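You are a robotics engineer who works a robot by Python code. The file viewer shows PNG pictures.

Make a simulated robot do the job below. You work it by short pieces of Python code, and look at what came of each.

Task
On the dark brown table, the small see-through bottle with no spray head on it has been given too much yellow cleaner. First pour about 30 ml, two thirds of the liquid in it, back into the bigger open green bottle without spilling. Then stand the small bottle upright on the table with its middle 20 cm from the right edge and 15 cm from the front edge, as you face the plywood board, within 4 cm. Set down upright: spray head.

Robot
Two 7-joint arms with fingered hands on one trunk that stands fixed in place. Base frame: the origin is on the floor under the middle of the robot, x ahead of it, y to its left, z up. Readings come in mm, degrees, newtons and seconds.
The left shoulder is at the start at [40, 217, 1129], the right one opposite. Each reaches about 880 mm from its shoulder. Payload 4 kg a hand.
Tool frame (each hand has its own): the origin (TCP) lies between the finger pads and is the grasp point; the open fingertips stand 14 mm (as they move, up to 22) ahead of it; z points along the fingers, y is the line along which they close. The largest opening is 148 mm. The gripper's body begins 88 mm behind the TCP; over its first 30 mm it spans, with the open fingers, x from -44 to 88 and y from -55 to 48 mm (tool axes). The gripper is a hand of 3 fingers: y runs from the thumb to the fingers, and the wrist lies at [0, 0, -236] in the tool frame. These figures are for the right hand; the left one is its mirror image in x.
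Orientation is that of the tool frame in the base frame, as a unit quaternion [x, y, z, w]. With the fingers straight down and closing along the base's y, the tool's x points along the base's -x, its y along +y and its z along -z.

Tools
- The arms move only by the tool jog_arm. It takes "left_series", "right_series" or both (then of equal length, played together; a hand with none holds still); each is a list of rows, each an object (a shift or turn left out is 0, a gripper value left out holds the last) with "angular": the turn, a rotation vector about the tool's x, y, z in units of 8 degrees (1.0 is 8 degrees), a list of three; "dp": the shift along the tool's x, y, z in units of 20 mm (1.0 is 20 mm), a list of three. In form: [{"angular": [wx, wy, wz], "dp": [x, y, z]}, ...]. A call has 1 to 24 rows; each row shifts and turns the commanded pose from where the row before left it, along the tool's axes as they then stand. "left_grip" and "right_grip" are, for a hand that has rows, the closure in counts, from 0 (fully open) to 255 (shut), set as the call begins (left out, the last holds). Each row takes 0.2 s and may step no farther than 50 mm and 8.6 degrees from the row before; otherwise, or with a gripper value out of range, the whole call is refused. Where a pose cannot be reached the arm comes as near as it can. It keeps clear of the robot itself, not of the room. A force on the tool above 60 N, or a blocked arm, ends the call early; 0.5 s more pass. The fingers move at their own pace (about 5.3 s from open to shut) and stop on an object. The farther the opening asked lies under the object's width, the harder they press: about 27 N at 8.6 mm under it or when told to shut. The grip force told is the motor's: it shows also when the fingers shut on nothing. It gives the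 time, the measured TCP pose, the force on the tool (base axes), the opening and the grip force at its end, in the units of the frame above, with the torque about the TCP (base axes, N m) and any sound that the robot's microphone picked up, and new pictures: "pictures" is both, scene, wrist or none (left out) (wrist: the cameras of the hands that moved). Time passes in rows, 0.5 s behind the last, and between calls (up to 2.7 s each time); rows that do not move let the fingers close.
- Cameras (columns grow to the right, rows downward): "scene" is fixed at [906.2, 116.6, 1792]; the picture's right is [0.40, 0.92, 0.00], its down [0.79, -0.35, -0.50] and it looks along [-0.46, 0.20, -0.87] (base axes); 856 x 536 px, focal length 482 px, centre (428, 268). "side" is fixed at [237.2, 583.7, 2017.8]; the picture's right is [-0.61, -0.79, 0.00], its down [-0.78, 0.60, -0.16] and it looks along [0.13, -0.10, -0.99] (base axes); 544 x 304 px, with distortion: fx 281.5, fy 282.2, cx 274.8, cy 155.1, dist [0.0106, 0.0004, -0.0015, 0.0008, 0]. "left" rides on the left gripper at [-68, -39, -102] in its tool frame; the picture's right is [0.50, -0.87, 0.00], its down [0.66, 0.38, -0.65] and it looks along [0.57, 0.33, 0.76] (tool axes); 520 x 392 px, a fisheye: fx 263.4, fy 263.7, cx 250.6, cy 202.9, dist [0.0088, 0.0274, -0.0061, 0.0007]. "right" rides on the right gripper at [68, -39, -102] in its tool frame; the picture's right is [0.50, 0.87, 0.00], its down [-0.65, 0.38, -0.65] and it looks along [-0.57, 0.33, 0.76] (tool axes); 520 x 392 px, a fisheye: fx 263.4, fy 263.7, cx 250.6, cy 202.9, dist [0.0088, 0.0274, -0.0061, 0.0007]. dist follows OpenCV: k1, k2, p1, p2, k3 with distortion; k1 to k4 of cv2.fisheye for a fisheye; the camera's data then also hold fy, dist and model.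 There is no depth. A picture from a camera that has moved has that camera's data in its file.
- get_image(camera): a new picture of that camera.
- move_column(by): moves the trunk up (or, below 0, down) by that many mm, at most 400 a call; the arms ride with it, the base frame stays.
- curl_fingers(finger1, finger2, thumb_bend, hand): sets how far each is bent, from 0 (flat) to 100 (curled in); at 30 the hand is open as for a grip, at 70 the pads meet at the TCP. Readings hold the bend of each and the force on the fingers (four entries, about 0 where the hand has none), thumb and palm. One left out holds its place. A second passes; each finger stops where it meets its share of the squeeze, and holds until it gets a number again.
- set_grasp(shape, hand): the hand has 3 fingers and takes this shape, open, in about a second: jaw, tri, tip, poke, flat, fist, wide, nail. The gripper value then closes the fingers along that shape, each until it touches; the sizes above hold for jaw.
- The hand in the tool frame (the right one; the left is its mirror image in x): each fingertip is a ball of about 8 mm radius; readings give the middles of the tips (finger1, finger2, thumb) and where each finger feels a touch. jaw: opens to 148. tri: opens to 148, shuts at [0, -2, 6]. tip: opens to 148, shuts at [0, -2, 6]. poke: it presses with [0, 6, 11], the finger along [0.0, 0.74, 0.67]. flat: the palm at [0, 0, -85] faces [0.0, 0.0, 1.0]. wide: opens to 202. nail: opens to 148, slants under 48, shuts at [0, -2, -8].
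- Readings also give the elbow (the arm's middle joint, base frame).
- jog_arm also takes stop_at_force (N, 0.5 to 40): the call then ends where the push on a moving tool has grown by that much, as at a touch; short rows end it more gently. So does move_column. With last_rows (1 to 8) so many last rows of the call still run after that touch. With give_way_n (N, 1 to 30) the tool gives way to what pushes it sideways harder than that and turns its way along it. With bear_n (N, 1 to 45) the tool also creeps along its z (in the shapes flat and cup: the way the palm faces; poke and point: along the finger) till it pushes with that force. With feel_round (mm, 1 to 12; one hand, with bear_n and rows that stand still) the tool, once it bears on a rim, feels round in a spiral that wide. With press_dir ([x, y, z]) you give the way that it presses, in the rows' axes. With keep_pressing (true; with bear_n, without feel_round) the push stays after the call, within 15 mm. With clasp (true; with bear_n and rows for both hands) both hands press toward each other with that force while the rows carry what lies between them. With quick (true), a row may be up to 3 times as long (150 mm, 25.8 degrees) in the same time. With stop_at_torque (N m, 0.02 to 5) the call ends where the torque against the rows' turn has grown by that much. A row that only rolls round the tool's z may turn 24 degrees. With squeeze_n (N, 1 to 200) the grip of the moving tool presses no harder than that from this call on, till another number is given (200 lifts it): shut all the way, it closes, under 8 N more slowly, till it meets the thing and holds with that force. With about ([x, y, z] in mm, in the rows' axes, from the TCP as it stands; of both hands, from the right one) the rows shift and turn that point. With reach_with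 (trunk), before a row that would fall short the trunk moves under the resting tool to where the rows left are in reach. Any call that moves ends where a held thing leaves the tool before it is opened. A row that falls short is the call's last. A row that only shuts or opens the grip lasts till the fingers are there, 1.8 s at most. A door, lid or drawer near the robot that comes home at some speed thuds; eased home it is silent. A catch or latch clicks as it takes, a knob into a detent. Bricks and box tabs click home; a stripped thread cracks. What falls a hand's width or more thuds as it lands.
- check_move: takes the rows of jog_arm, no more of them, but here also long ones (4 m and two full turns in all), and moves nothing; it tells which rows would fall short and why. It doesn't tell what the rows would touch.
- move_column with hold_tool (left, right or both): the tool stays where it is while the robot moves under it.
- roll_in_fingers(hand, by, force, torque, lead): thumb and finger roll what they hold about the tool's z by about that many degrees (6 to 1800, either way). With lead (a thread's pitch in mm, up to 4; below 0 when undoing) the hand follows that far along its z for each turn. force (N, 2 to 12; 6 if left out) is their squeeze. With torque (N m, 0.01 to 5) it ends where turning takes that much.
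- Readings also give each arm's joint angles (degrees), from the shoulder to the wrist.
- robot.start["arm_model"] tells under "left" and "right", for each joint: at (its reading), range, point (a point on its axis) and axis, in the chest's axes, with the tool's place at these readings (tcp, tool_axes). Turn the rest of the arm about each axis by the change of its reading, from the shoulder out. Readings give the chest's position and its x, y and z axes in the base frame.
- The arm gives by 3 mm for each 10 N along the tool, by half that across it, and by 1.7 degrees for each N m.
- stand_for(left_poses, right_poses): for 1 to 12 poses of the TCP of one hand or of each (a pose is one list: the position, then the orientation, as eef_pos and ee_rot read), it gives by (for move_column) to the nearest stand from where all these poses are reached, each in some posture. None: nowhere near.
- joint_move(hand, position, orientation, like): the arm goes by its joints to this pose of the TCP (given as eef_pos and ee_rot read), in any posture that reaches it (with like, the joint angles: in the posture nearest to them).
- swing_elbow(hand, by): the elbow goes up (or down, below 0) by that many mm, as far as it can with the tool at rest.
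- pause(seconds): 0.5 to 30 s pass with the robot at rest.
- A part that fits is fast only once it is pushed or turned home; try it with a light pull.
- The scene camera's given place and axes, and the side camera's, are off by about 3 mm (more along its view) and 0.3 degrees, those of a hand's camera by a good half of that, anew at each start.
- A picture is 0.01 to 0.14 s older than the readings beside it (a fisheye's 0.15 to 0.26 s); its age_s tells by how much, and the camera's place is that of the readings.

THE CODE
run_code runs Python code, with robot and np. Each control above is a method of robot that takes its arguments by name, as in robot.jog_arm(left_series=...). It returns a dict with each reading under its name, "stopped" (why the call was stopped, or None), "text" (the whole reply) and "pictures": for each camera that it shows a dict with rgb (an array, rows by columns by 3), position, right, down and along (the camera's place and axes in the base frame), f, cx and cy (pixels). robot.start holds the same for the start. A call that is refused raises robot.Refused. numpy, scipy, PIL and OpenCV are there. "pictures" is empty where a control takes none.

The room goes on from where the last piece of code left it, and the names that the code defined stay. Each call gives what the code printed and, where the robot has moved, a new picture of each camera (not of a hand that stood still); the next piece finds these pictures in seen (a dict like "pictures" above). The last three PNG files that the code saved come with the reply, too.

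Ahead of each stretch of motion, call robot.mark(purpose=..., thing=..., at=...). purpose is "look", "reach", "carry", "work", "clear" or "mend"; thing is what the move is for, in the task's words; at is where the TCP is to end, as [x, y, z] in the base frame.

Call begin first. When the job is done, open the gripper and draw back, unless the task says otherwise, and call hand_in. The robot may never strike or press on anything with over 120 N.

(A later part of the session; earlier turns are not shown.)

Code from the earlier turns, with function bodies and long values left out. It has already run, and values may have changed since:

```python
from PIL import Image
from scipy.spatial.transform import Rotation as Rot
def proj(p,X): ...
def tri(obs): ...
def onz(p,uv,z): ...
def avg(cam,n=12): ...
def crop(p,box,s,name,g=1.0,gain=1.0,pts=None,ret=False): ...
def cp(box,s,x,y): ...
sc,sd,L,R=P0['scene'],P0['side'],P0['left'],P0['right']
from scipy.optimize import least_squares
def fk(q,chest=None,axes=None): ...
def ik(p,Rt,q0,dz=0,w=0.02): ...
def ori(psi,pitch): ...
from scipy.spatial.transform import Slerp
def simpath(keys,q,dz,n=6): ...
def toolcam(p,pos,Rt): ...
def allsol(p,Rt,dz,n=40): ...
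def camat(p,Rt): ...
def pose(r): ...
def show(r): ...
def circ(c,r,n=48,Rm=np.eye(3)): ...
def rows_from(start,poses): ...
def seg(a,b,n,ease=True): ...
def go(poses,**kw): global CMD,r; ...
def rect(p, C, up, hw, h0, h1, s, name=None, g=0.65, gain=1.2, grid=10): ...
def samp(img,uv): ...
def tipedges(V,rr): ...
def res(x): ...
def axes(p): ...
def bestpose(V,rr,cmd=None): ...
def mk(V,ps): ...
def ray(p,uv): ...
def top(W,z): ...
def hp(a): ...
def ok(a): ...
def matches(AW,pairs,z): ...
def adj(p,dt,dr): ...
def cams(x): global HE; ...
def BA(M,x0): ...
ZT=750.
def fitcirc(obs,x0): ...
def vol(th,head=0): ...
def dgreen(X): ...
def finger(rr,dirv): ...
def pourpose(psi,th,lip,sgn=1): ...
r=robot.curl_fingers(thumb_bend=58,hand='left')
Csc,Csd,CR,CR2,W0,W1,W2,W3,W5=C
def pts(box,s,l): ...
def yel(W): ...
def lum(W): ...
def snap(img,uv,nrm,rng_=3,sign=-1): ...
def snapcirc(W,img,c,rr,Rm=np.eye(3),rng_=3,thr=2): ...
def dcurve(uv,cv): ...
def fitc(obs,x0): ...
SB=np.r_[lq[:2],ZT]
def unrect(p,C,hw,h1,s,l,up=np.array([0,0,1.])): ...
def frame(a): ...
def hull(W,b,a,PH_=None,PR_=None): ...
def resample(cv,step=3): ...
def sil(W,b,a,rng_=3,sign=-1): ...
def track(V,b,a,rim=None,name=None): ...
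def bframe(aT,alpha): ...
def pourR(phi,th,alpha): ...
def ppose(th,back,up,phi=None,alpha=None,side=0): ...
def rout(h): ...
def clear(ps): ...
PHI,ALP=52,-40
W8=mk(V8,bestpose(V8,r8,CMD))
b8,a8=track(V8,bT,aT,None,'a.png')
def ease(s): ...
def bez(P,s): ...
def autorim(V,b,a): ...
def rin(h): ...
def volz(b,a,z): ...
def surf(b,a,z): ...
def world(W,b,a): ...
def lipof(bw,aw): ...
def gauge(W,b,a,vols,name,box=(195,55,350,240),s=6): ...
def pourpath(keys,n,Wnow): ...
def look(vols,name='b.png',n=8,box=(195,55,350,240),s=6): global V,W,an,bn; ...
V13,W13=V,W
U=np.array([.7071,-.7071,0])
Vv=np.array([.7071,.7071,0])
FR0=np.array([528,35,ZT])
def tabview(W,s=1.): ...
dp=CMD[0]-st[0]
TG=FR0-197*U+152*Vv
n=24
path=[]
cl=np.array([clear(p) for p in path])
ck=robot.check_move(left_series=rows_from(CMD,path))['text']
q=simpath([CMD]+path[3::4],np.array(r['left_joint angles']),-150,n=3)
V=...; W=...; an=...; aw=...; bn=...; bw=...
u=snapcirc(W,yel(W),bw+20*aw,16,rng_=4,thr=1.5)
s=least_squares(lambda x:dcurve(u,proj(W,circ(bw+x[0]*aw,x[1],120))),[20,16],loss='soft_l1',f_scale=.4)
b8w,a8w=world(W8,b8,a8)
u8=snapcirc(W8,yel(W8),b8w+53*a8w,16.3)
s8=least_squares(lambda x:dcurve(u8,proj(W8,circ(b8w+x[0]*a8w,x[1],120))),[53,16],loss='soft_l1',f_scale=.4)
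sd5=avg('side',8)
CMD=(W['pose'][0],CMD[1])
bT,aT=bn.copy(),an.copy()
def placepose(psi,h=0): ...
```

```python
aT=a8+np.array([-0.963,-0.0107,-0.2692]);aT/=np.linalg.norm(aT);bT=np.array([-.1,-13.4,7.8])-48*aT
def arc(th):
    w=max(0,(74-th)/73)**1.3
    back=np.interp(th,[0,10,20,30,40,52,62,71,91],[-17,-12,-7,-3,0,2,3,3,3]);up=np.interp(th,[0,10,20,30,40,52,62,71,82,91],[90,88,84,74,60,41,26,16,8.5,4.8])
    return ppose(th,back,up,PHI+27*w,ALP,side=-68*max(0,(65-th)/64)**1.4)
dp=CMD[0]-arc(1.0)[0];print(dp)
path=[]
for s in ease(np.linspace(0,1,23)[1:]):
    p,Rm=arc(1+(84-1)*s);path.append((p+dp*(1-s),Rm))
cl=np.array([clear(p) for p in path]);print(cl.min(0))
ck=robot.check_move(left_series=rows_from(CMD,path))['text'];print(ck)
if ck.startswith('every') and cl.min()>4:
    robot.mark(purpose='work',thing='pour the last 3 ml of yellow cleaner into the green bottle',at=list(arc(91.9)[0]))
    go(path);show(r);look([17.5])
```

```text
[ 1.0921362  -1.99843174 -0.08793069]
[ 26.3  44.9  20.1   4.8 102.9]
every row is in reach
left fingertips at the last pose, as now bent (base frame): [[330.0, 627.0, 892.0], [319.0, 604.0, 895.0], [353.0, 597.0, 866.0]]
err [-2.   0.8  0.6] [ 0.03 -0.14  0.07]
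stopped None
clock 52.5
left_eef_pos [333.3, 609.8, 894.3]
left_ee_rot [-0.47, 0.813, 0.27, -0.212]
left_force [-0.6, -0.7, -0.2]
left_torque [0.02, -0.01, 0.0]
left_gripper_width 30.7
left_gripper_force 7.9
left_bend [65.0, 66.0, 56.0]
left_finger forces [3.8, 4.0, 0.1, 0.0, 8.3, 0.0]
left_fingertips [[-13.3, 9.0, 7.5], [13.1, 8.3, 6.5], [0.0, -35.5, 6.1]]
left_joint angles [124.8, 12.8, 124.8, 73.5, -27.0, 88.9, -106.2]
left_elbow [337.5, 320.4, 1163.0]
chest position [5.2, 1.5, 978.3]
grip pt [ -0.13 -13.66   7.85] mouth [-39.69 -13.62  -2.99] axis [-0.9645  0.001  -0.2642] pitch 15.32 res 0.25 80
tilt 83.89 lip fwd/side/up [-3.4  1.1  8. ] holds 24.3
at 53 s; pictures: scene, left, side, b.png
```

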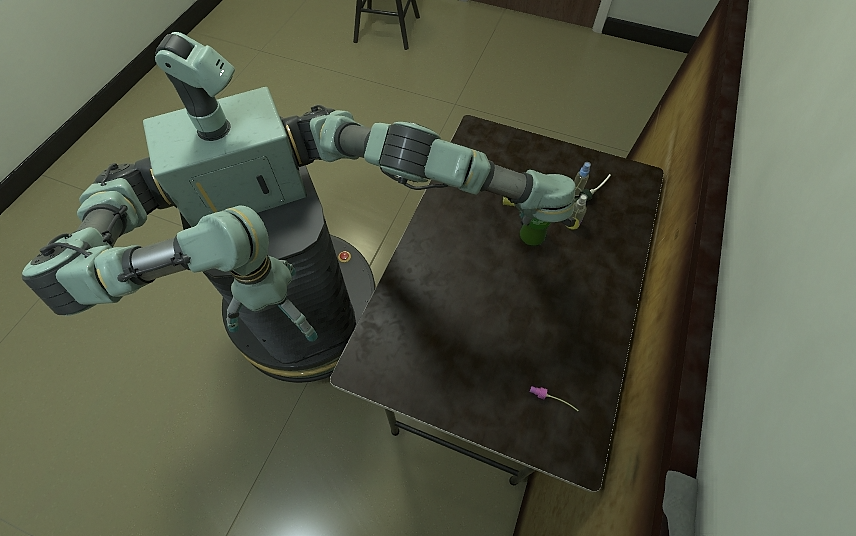

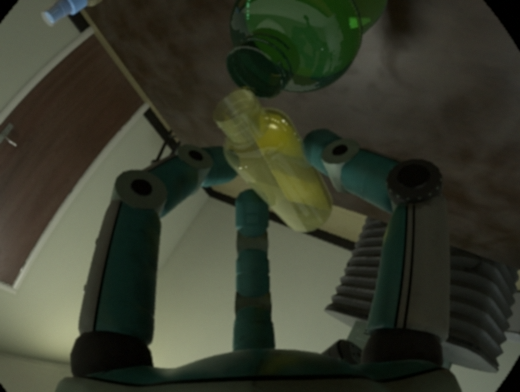

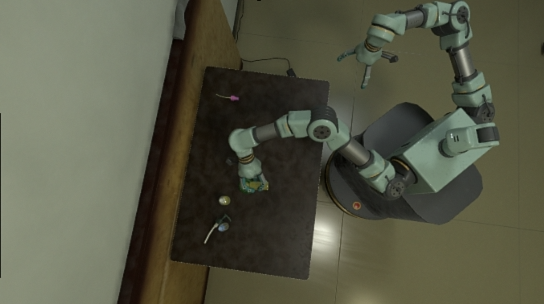

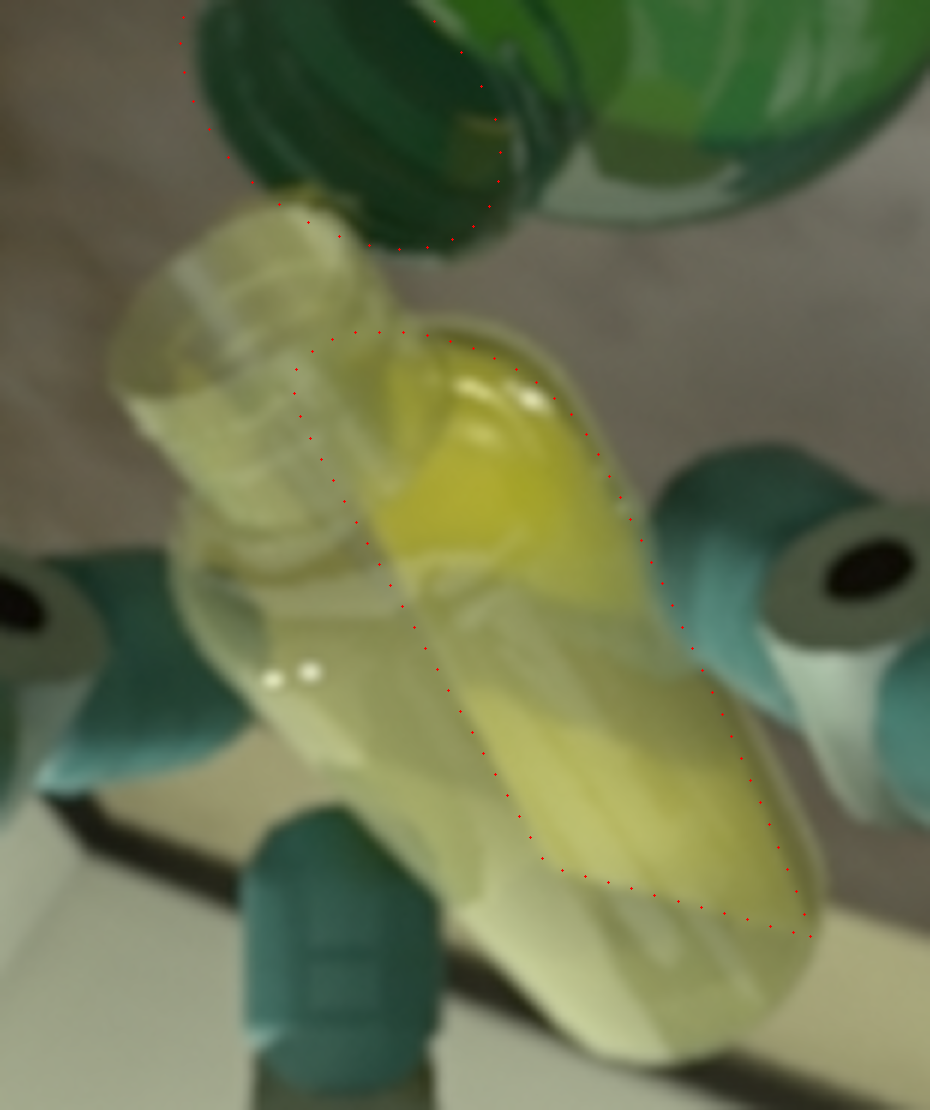

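```python
CMD=((pose(r)[0]+W['pose'][0])/2,CMD[1])
path=pourpath([(84,3,7.7),(92.0,3,4.8)],10,W)
go(path+[path[-1]]*7,pictures='wrist');show(r)
Vs=r['pictures']['left'];crop(Vs,(190,35,320,160),7,'a.png',.7,1.4)
_=avg('left',10)
look([14.5,17.5],n=12);V15,W15=V,W
Image.fromarray(np.hstack([crop(p,(205,80,340,240),5,None,.9,1.6,ret=True) for p in (W13,W15)])).save('c.png')
```

```text
err [-0.9  0.3 -0.3] [ 0.12  0.22 -0.05]
stopped None
clock 56.4
left_eef_pos [336.3, 611.6, 896.1]
left_ee_rot [-0.444, 0.816, 0.247, -0.274]
left_force [-0.3, 1.7, 0.4]
left_torque [-0.04, 0.02, 0.0]
left_gripper_width 30.7
left_gripper_force 8.0
left_bend [65.0, 66.0, 56.0]
left_finger forces [3.8, 4.1, 0.1, 0.0, 8.2, 0.0]
left_fingertips [[-13.3, 9.0, 7.5], [13.1, 8.3, 6.5], [0.0, -35.5, 6.1]]
left_joint angles [121.2, 16.9, 125.6, 63.2, -33.8, 104.0, -117.7]
left_elbow [343.4, 345.7, 1142.3]
chest position [5.2, 1.4, 978.3]
grip pt [ -0.16 -13.69   7.84] mouth [-39.57 -13.62  -3.53] axis [-0.9608  0.0019 -0.2774] pitch 16.1 res 0.27 71
tilt 92.01 lip fwd/side/up [-2.7  0.1  4.6] holds 8.2
at 57 s; pictures: scene, left, side, a.png, b.png, c.png
```

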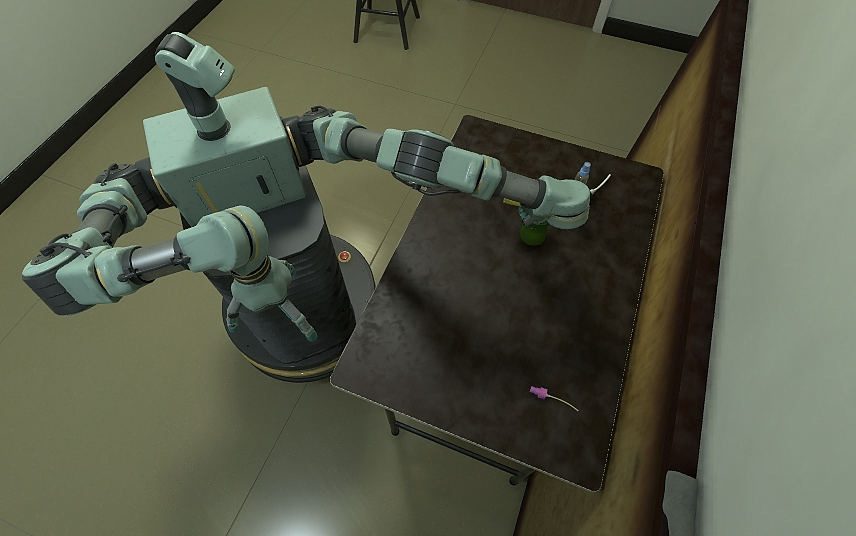

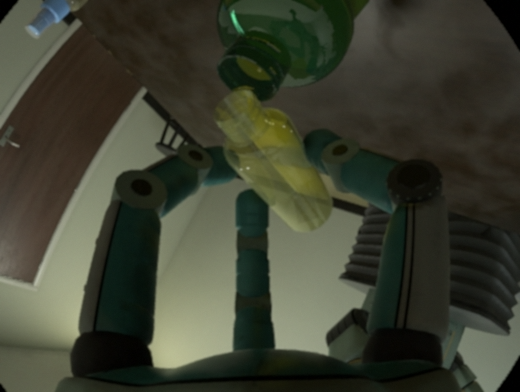

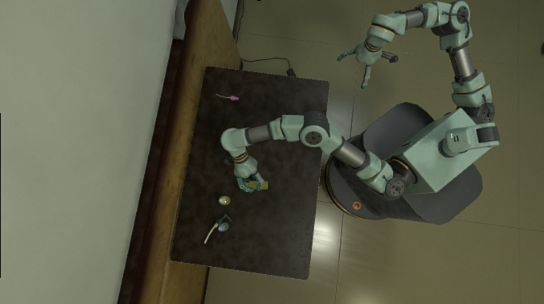

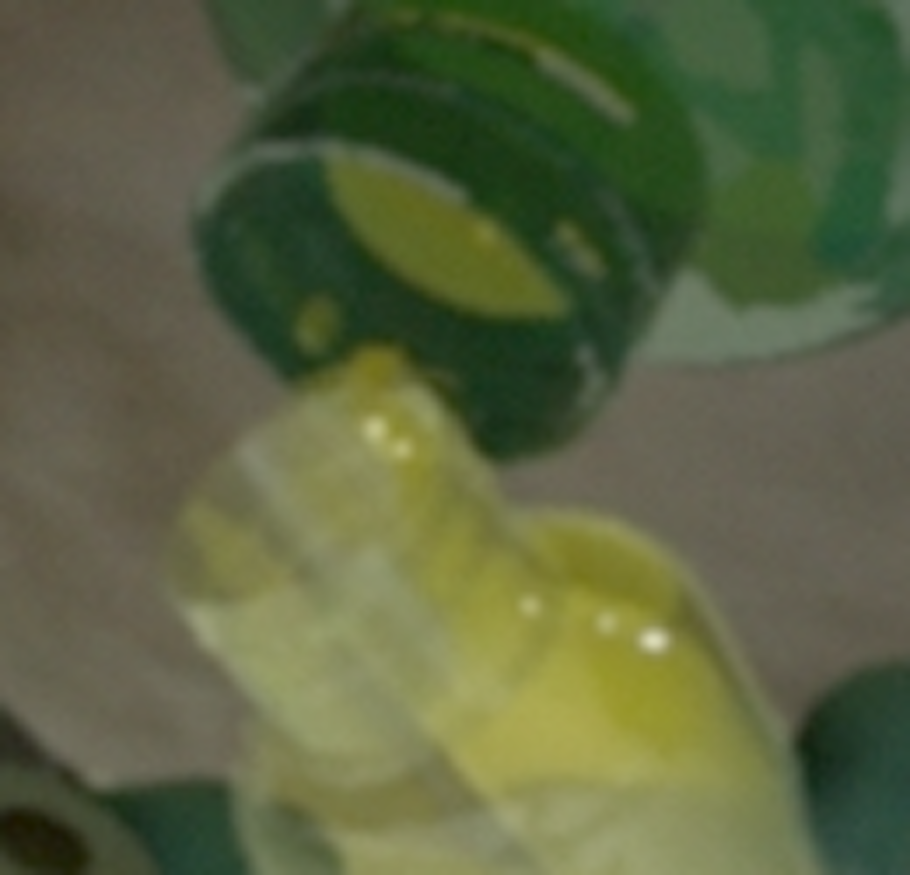

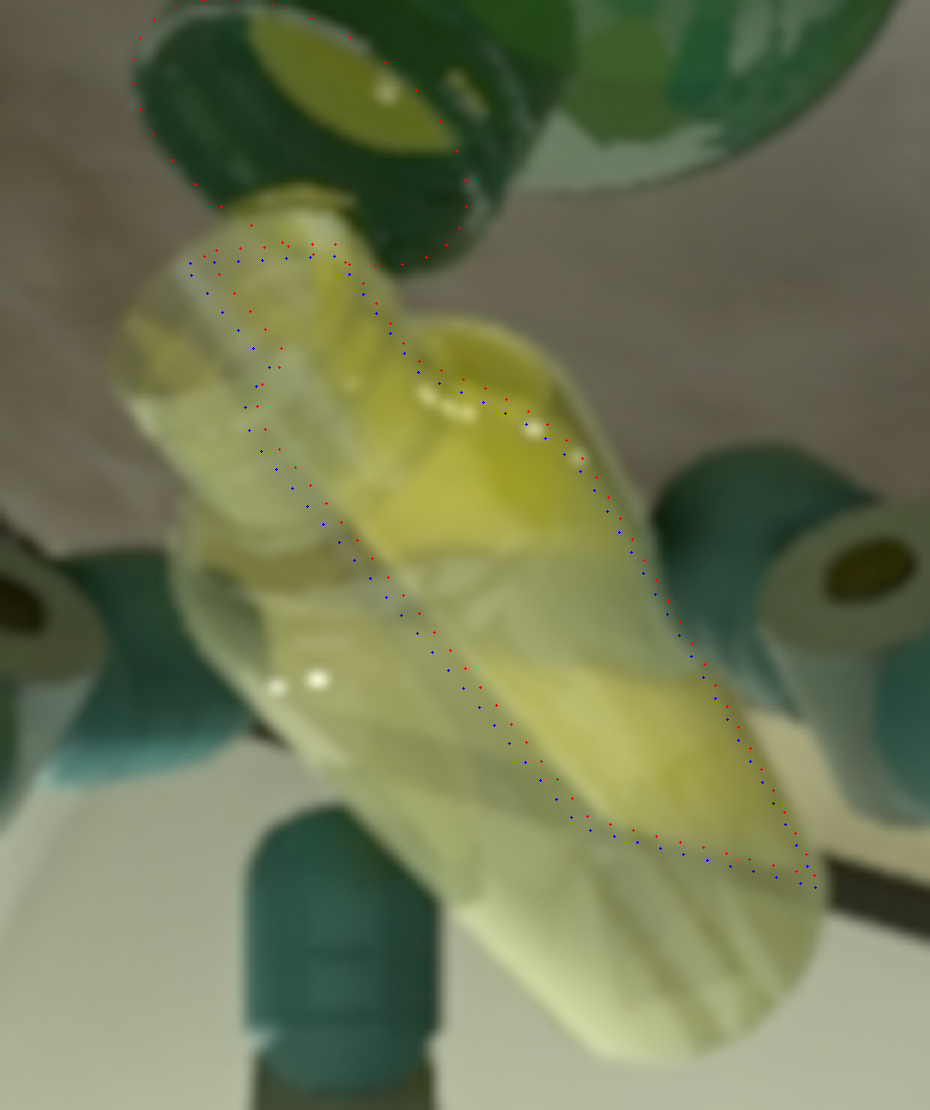

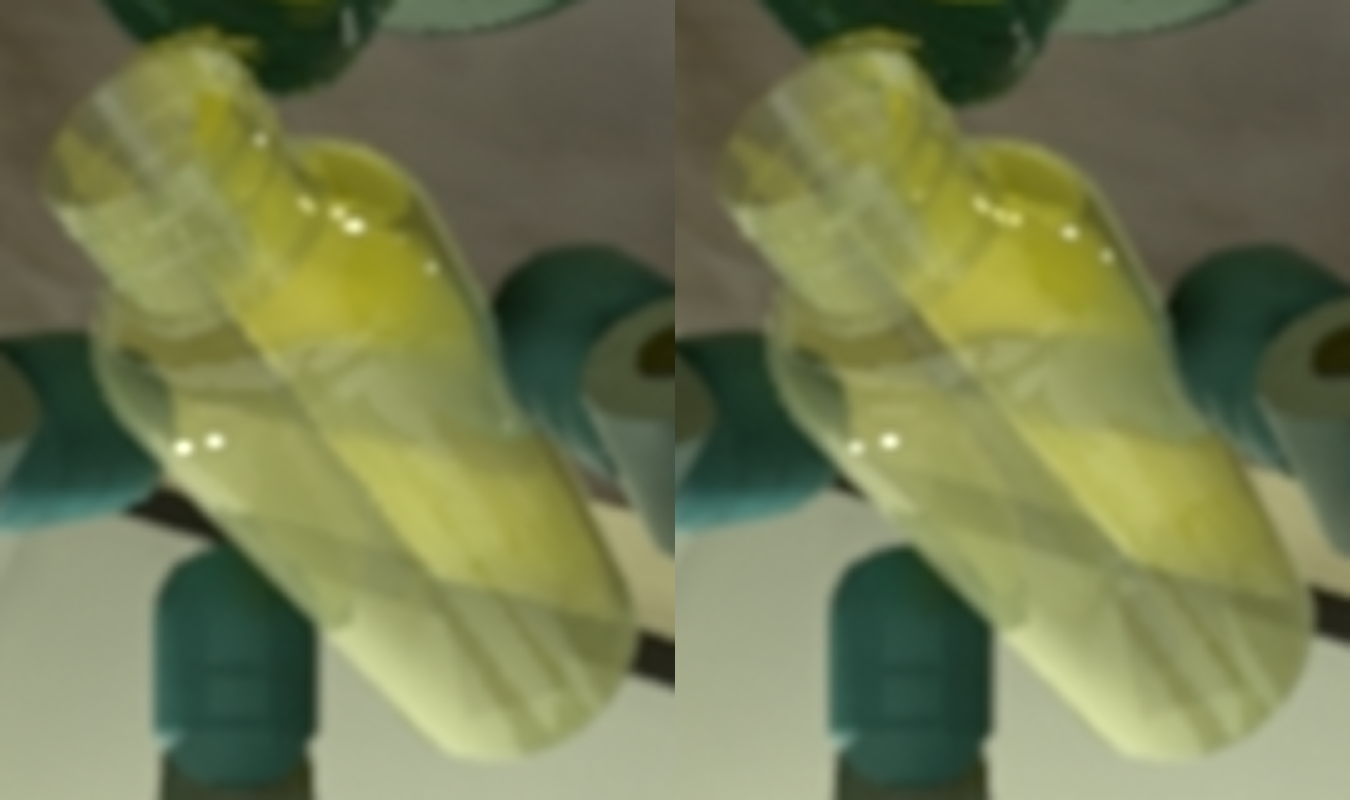

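```python
CMD=((pose(r)[0]+W['pose'][0])/2,CMD[1]);dp=CMD[0]-arc(92)[0]
path=[]
for s in ease(np.linspace(0,1,23)[1:]):
    p,Rm=arc(92+(0.5-92)*s);path.append((p+dp*(1-s),Rm))
cl=np.array([clear(p) for p in path]);print(cl.min(0))
ck=robot.check_move(left_series=rows_from(CMD,path))['text'];print(ck)
if ck.startswith('every') and cl.min()>3:
    robot.mark(purpose='work',thing='end the pour, small see-through bottle back upright',at=list(path[-1][0]))
    go(path);show(r)
    _=avg('left',6);V=avg('left',12);W=mk(V,bestpose(V,r));bn,an=track(V,bn,an,autorim(V,bn,an),'a.png');bw,aw=world(W,bn,an);print(aw);V16,W16=V,W
    u=snapcirc(W,yel(W),bw+17.5*aw,16.3,rng_=4,thr=1.5)
    s=least_squares(lambda x:dcurve(u,proj(W,circ(bw+x[0]*aw,x[1],120))),[17.5,16],loss='soft_l1',f_scale=.4);print('level',s.x,len(u),'left ml',45*(s.x[0]-.7)/(s8.x[0]-.7),'poured',np.pi*16.35**2*(s8.x[0]-s.x[0])/1000)
```

```text
[25.4 43.7 19.4  3.6 95.6]
every row is in reach
left fingertips at the last pose, as now bent (base frame): [[416.0, 627.0, 928.0], [421.0, 621.0, 904.0], [457.0, 645.0, 916.0]]
err [2.1 0.9 0.1] [ 0.12  0.27 -0.02]
stopped None
clock 61.6
left_eef_pos [430.0, 623.4, 918.4]
left_ee_rot [0.685, -0.402, -0.525, -0.306]
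left_force [0.5, 0.2, -0.7]
left_torque [0.0, 0.01, 0.02]
left_gripper_width 30.7
left_gripper_force 8.8
left_bend [65.0, 66.0, 56.0]
left_finger forces [3.8, 4.1, 0.0, 0.1, 8.2, 0.0]
left_fingertips [[-13.3, 9.0, 7.5], [13.1, 8.3, 6.5], [0.0, -35.5, 6.1]]
left_joint angles [92.3, -10.9, 92.8, 79.3, -1.0, 60.7, -25.9]
left_elbow [404.1, 177.1, 993.9]
chest position [4.6, 0.3, 978.7]
grip pt [ -0.07 -13.47   8.26] mouth [-39.81 -13.37  -1.93] axis [-0.9686  0.0024 -0.2486] pitch 14.39 res 0.2 79
[-0.00658163  0.01122541  0.99991533]
level [17.54107577 16.34038863] 53 left ml 14.57870331739953 poured 29.51304636961089
at 62 s; pictures: scene, left, side, a.png
```

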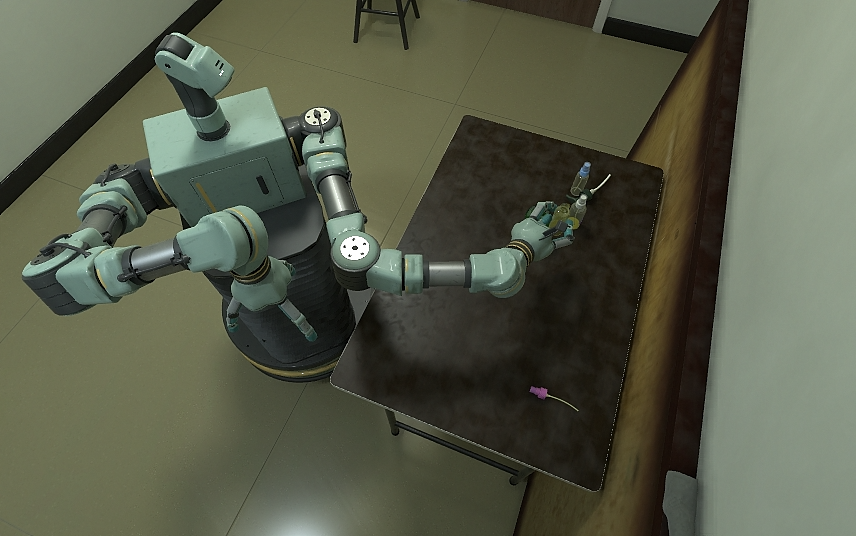

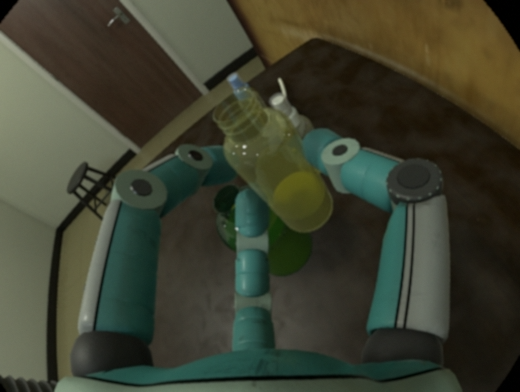

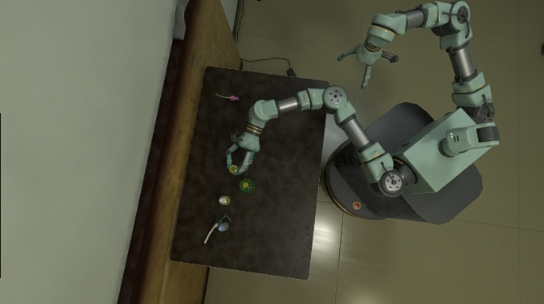

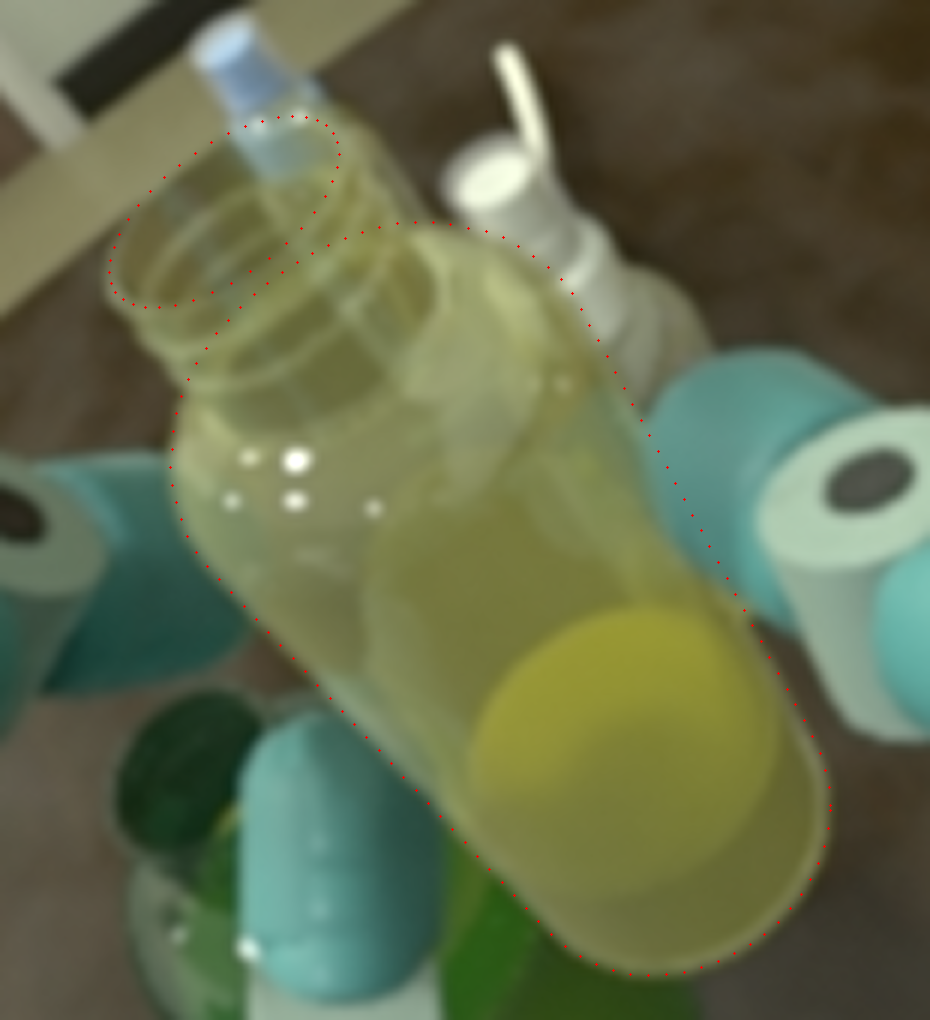

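```python
aT=np.array([-0.9665,-0.001,-0.2565]);aT/=np.linalg.norm(aT);bT=np.array([-.1,-13.5,8.0])-48*aT
robot.mark(purpose='carry',thing='small see-through bottle',at=list(placepose(30)[0]))
r=robot.move_column(by=250,hold_tool='left');show(r)
CMD=pose(r)
def carry(psi,h=12,n=24):
    E=placepose(psi,h);sl=Slerp([0,1],Rot.from_matrix([CMD[1],E[1]]))
    return [(bez([CMD[0],[500,560,915],E[0]+[10,60,75],E[0]],s),sl(min(s,1)).as_matrix()) for s in ease(np.linspace(0,1,n+1)[1:])]
for psi in (0,15,30,45,60):
    print(psi,robot.check_move(left_series=rows_from(CMD,carry(psi,0)))['text'].split('\n')[0])
simpath([CMD]+carry(30)[3::4],np.array(r['left_joint angles']),100,n=3)
```

```text
stopped None
clock 66.3
left_eef_pos [429.9, 623.7, 918.4]
left_ee_rot [0.687, -0.401, -0.523, -0.306]
left_force [0.4, -0.1, -0.4]
left_torque [-0.01, -0.04, 0.02]
left_gripper_width 30.7
left_gripper_force 8.3
left_bend [65.0, 66.0, 56.0]
left_finger forces [3.8, 4.2, 0.0, 0.0, 8.1, 0.0]
left_fingertips [[-13.3, 9.0, 7.5], [13.1, 8.3, 6.5], [0.0, -35.5, 6.1]]
left_joint angles [67.5, -4.8, 97.9, 59.8, 3.5, 67.0, -4.9]
left_elbow [375.4, 216.0, 1083.7]
chest position [6.9, 1.5, 1227.4]
0 every row is in reach
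15 every row is in reach
30 every row is in reach
45 every row is in reach
60 every row is in reach
[447. 602. 917.] [ 66. -10.  97.  65.   6.  58.  -3.] 0.0 elbow [ 372.  183. 1080.] wrist [529. 391. 979.]
[472. 544. 910.] [ 71. -22. 108.  81. -11.  34.  20.] 0.0 elbow [ 366.  107. 1106.] wrist [491. 318. 972.]
[486. 455. 892.] [  87.  -22.  146.   96. -101.   48.   85.] 5.9 elbow [ 382.   96. 1186.] wrist [429. 241. 952.]
[489. 367. 863.] [  79.  -22.  146.  102. -141.   66.  109.] 67.5 elbow [ 373.   96. 1140.] wrist [360. 251. 907.]
[485. 310. 832.] [  71.  -22.  146.  105. -163.   91.  108.] 76.0 elbow [ 358.   96. 1094.] wrist [302. 255. 871.]
[483. 290. 812.] [  65.  -22.  146.   97. -163.   97.  101.] 70.1 elbow [ 342.   96. 1062.] wrist [293. 243. 829.]
at 66 s; pictures: scene, right, side
```

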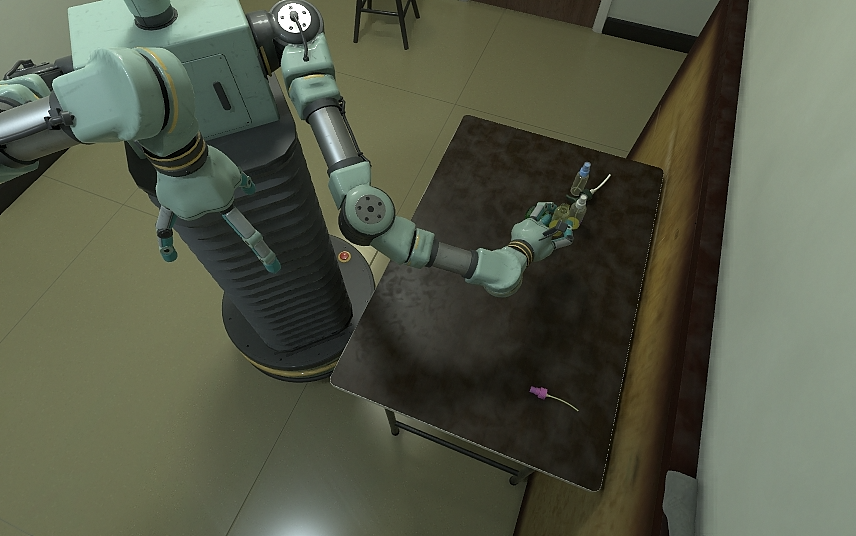

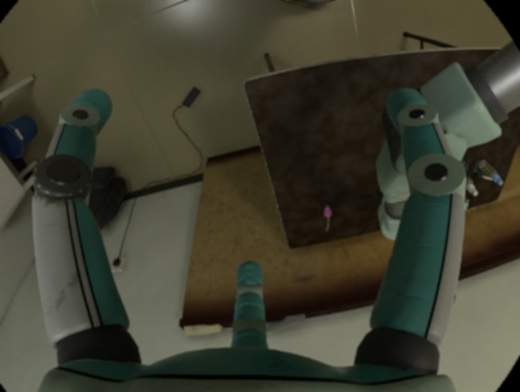

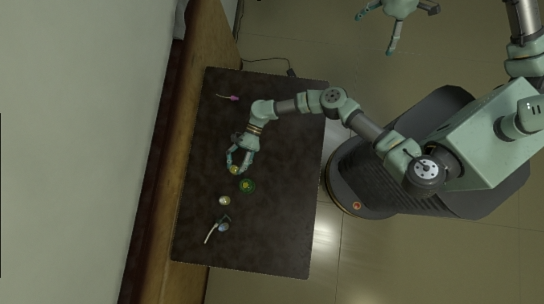

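```python
PSI=30
path=carry(PSI,12)
print(np.array([clear(p) for p in path]).min(0))
E=placepose(PSI);hd=ori(PSI,0)[:,2]
ck=robot.check_move(left_series=rows_from(CMD,path))['text'];print(ck)
print(robot.check_move(left_series=rows_from(CMD,path[1::2]+[E,(E[0]-45*hd+[0,0,25],E[1]),(E[0]-70*hd+[0,0,120],E[1])]))['text'])
if ck.startswith('every'):
    robot.mark(purpose='carry',thing='small see-through bottle',at=list(E[0]))
    go(path);show(r)
    V=avg('left',10);W=mk(V,bestpose(V,r));bn,an=track(V,bn,an,autorim(V,bn,an),'a.png');bw,aw=world(W,bn,an);print(bw,aw)
```

```text
[ 67.1  51.8  86.2  41.2 121.4]
every row is in reach
left fingertips at the last pose, as now bent (base frame): [[485.0, 302.0, 823.0], [479.0, 297.0, 798.0], [504.0, 262.0, 810.0]]
every row is in reach
left fingertips at the last pose, as now bent (base frame): [[425.0, 267.0, 931.0], [419.0, 262.0, 906.0], [443.0, 227.0, 919.0]]
err [-3.2 -0.5  2.2] [ 0.01  0.3  -0.01]
stopped None
clock 73.5
left_eef_pos [479.5, 289.1, 814.1]
left_ee_rot [-0.205, 0.767, 0.158, 0.587]
left_force [-0.9, 0.7, -0.8]
left_torque [0.0, 0.0, -0.01]
left_gripper_width 30.7
left_gripper_force 8.7
left_bend [65.0, 66.0, 56.0]
left_finger forces [3.8, 4.3, 0.1, 0.0, 8.1, 0.0]
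left_fingertips [[-13.3, 9.0, 7.5], [13.1, 8.3, 6.5], [0.0, -35.5, 6.1]]
left_joint angles [-6.8, 12.8, -21.7, 108.6, 102.9, 68.7, -37.4]
left_elbow [28.3, 289.0, 868.4]
chest position [5.0, 2.0, 1228.9]
grip pt [ -0.06 -13.47   8.28] mouth [-39.8  -13.44  -1.9 ] axis [-0.9687  0.0008 -0.2483] pitch 14.37 res 0.21 94
[492.86576842 281.01360427 763.12918734] [0.01099493 0.0052443  0.9999258 ]
at 73 s; pictures: scene, left, side, a.png
```

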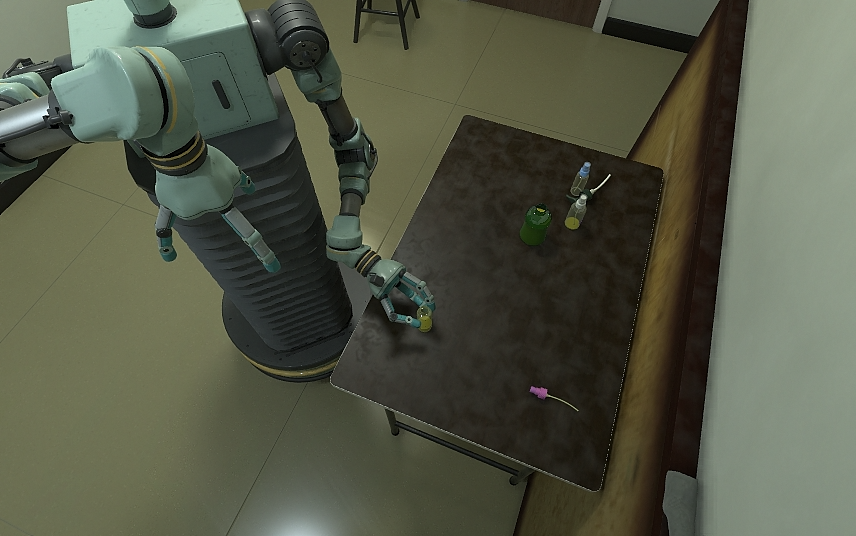

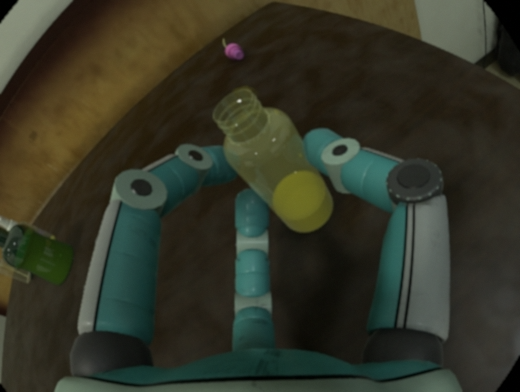

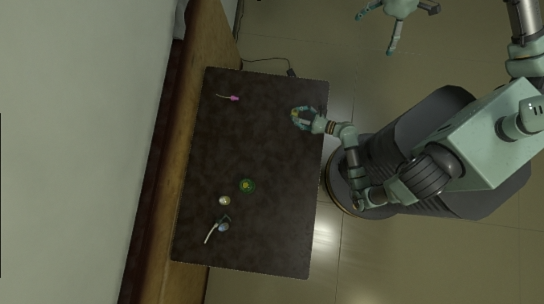

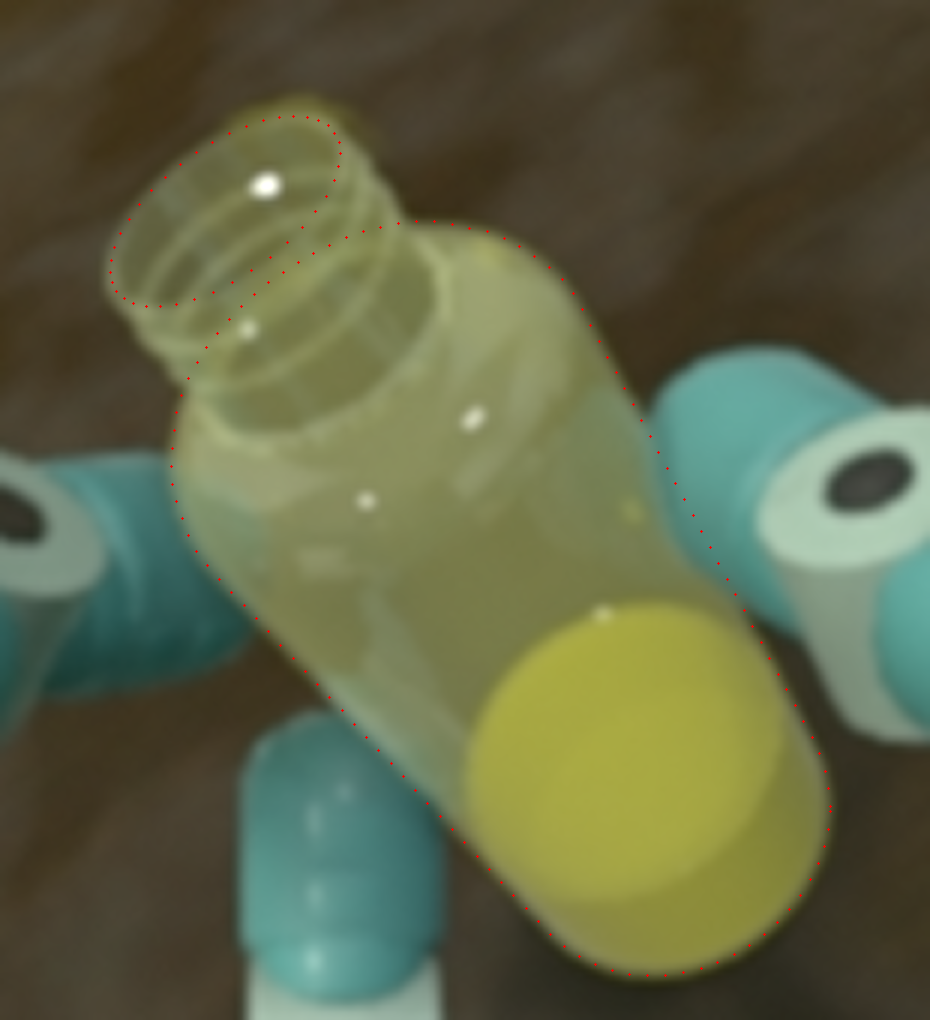

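```python
CMD=pose(r);Rt=placepose(PSI)[1];sl=Slerp([0,1],Rot.from_matrix([CMD[1],Rt]))
dzs=np.cumsum([3,3,3,2,1.5,1,.8,.7,.7,.7,.6]);path=[]
for d_ in dzs:
    w=min(1,d_/11);path.append((CMD[0]+np.array([3.0*w,0.7*w,-d_]),sl(w).as_matrix()))
go(path,stop_at_force=2.2);print(r['text'].split('right_eef_pos')[0],r['stopped'])
V=avg('left',8);W=mk(V,bestpose(V,r));bn,an=track(V,bn,an,autorim(V,bn,an),'a.png');bw,aw=world(W,bn,an);print(bw,aw)
```

```text
err [0. 0. 0.] [0. 0. 0.]
clock: 75.6
left_eef_pos: [482.9, 287.9, 800.2]
left_ee_rot: [-0.207, 0.765, 0.155, 0.59]
left_force: [-0.5, -0.5, 0.9]
left_torque: [0.02, 0.02, -0.01]
left_gripper_width: 30.7
left_gripper_force: 8.0
left_shape: fingers
left_bend: [65.0, 66.0, 56.0]
left_finger forces: [3.8, 4.4, 0.0, 0.1, 8.4, 0.1]
left_fingertips: [[-13.3, 9.4, 6.8], [13.1, 8.3, 6.5], [0.0, -35.5, 6.1]]
left_touch: [[-13.8, 3.3, 7.8], [13.1, 3.0, 7.1], [-0.1, -30.1, 6.1]]
left_joint angles: [-6.5, 12.7, -22.2, 105.5, 101.5, 67.2, -33.4]
left_elbow: [27.7, 284.1, 871.1]
 stopped in row 8 (left hand): the force on the tool changed by as much as was asked; the commanded pose now lies on the row's line, as far along as the tool got
grip pt [ -0.16 -13.44   8.44] mouth [-39.89 -13.58  -1.78] axis [-0.9685 -0.0034 -0.2491] pitch 14.42 res 0.2 95
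[497.18497547 280.31119785 750.14588687] [0.00430229 0.00602003 0.99997262]
at 76 s; pictures: scene, left, side, a.png
```

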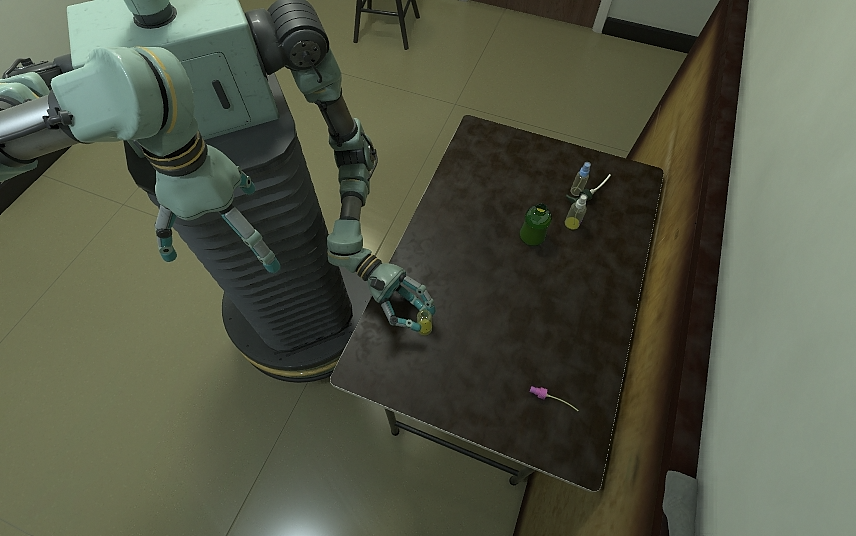

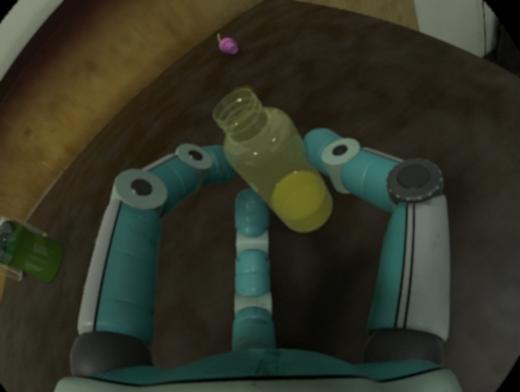

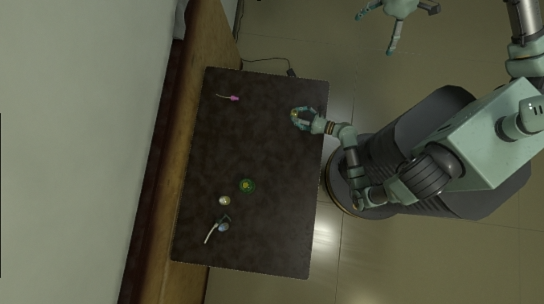

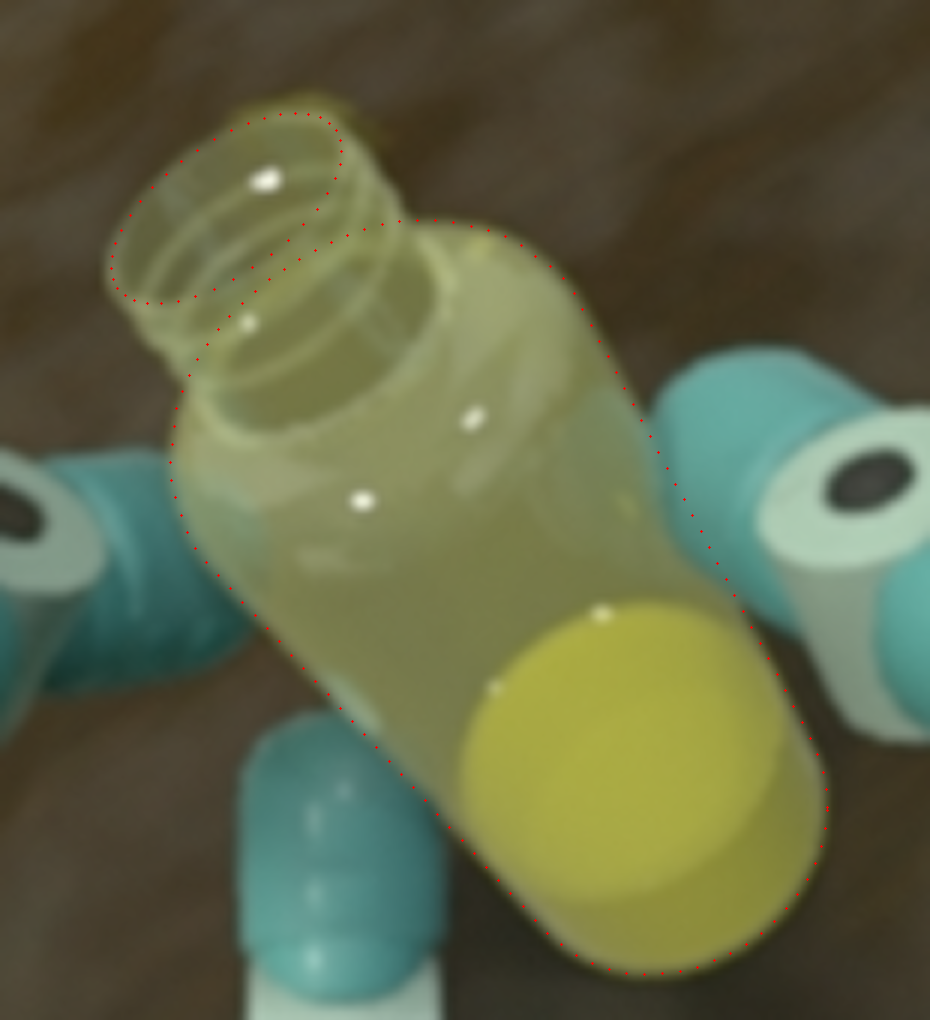

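```python
pEnd=CMD[0]-70*hd+[0,0,125]+8*CMD[1][:,1]
robot.mark(purpose='clear',thing='small see-through bottle',at=list(pEnd))
r=robot.curl_fingers(finger1=62.5,finger2=62.5,thumb_bend=45,hand='left');show(r)
_=avg('left',4);V=avg('left',6);W=mk(V,bestpose(V,r));rect(W,np.r_[bw[:2],ZT],[0,0,1],50,-35,105,7,'a.png')
```

```text
stopped None
clock 76.8
left_eef_pos [483.0, 287.9, 800.3]
left_ee_rot [-0.206, 0.765, 0.155, 0.59]
left_force [0.1, 0.6, 0.3]
left_torque [0.01, -0.02, 0.0]
left_gripper_width 52.8
left_gripper_force 0.0
left_bend [62.0, 62.0, 45.0]
left_finger forces [0.1, 0.1, 0.0, 0.0, 0.1, 0.0]
left_fingertips [[-18.7, 11.0, 6.5], [19.1, 12.7, 5.4], [0.5, -54.3, 5.9]]
left_joint angles [-6.5, 12.7, -22.2, 105.5, 101.5, 67.1, -33.4]
left_elbow [27.7, 284.1, 871.1]
chest position [5.0, 2.0, 1228.9]
at 77 s; pictures: scene, left, side, a.png
```

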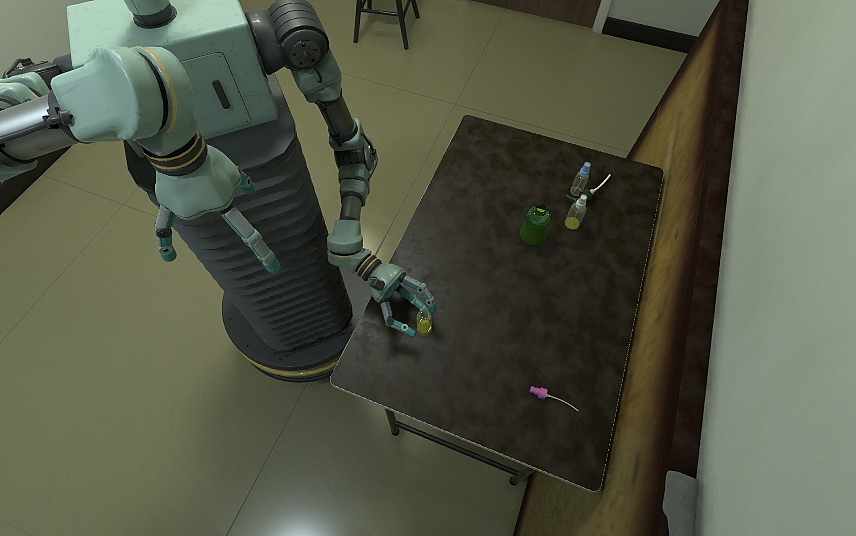

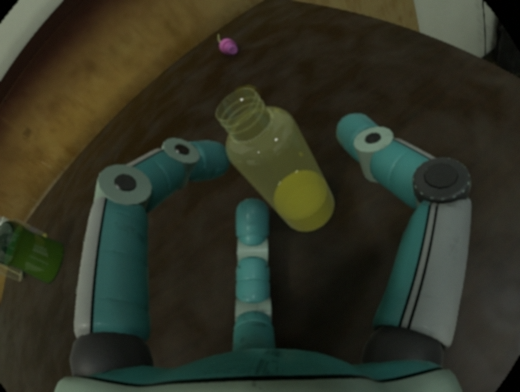

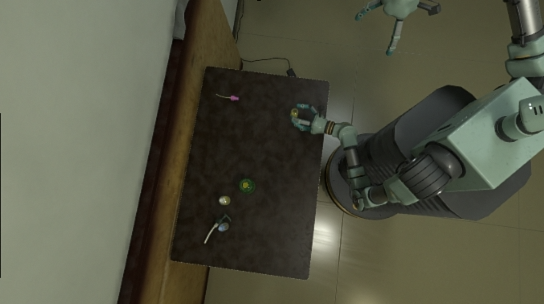

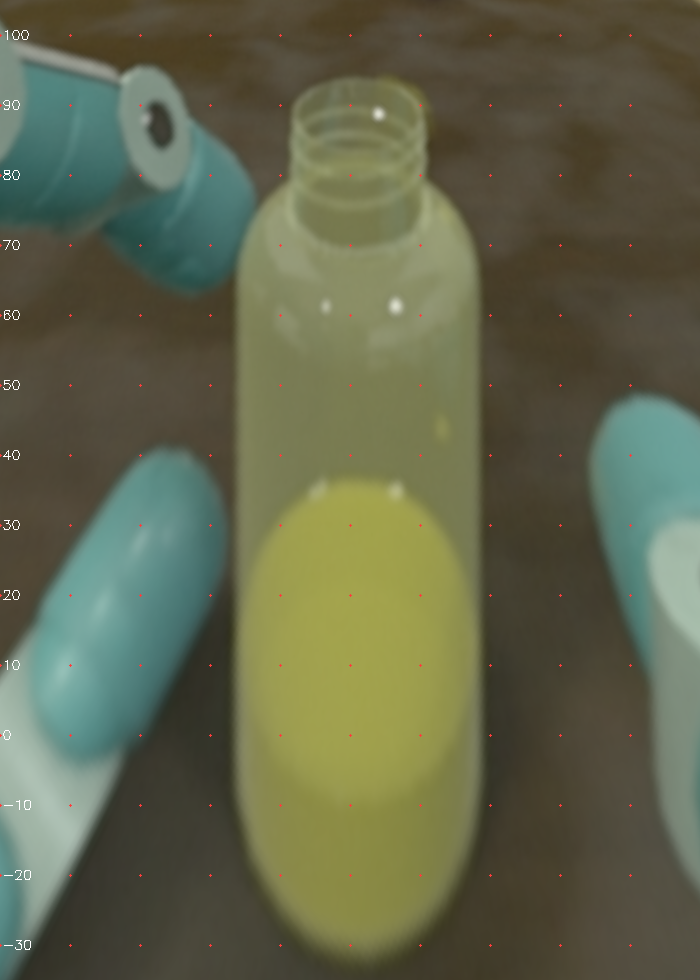

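```python
CMD=pose(r);yl=CMD[1][:,1];p0_=CMD[0]
pMid=p0_-62*hd+[0,0,50]+8*yl
path=[(bez([p0_,p0_+9*yl-8*hd+[0,0,4],p0_-50*hd+8*yl+[0,0,18],pMid],s),CMD[1]) for s in ease(np.linspace(0,1,9)[1:])]
pEnd=p0_-85*hd+[0,0,165]+45*yl
path2=seg(path[-1],(pEnd,ori(PSI,28)),12)
ck=robot.check_move(left_series=rows_from(CMD,path+path2))['text'];print(ck)
if ck.startswith('every'):
    robot.mark(purpose='clear',thing='small see-through bottle',at=list(pEnd))
    go(path)
    if not r['stopped']: go(path2+[path2[-1]]*6,left_grip=0)
    show(r)
    scF=avg('scene',10);sdF=avg('side',10);V=avg('left',8);W=mk(V,bestpose(V,r))
    A=dict(Csc);A['f32']=scF['f32'];B=dict(Csd);B['f32']=sdF['f32']
    Image.fromarray((255*(np.clip(tabview(A),0,255)/255)**.6).astype(np.uint8)).save('a.png')
    c0=np.array([497.8,279.3,767.5])
    cf=fitc([(Wc,snapcirc(Wc,yel(Wc),c0,16.3,rng_=2.5)) for Wc in (W,A,B)],np.r_[c0,16.3])
    print('from right edge',3-(cf[:3]-FR0)@U,'from front edge',(cf[:3]-FR0)@Vv-2)
    Image.fromarray(np.hstack([crop(p,(500,150,620,270),5,None,.6,1.3,ret=True) for p in (sc,scF)])).save('b.png')
```

```text
left hand would fall short: row 16, 17, 18, 19, 20 (row 16: joint 4 at its end (1 is at the shoulder); short by 3.0 mm and 0.0 degrees; the last pose is in reach with the trunk moved by 100.0 mm; with reach_with the robot looks for a place from which the rows are in reach)
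left fingertips at the last pose, as now bent (base frame): [[395.0, 302.0, 978.0], [379.0, 294.0, 944.0], [420.0, 242.0, 961.0]]
at 77 s; pictures: scene, side
```

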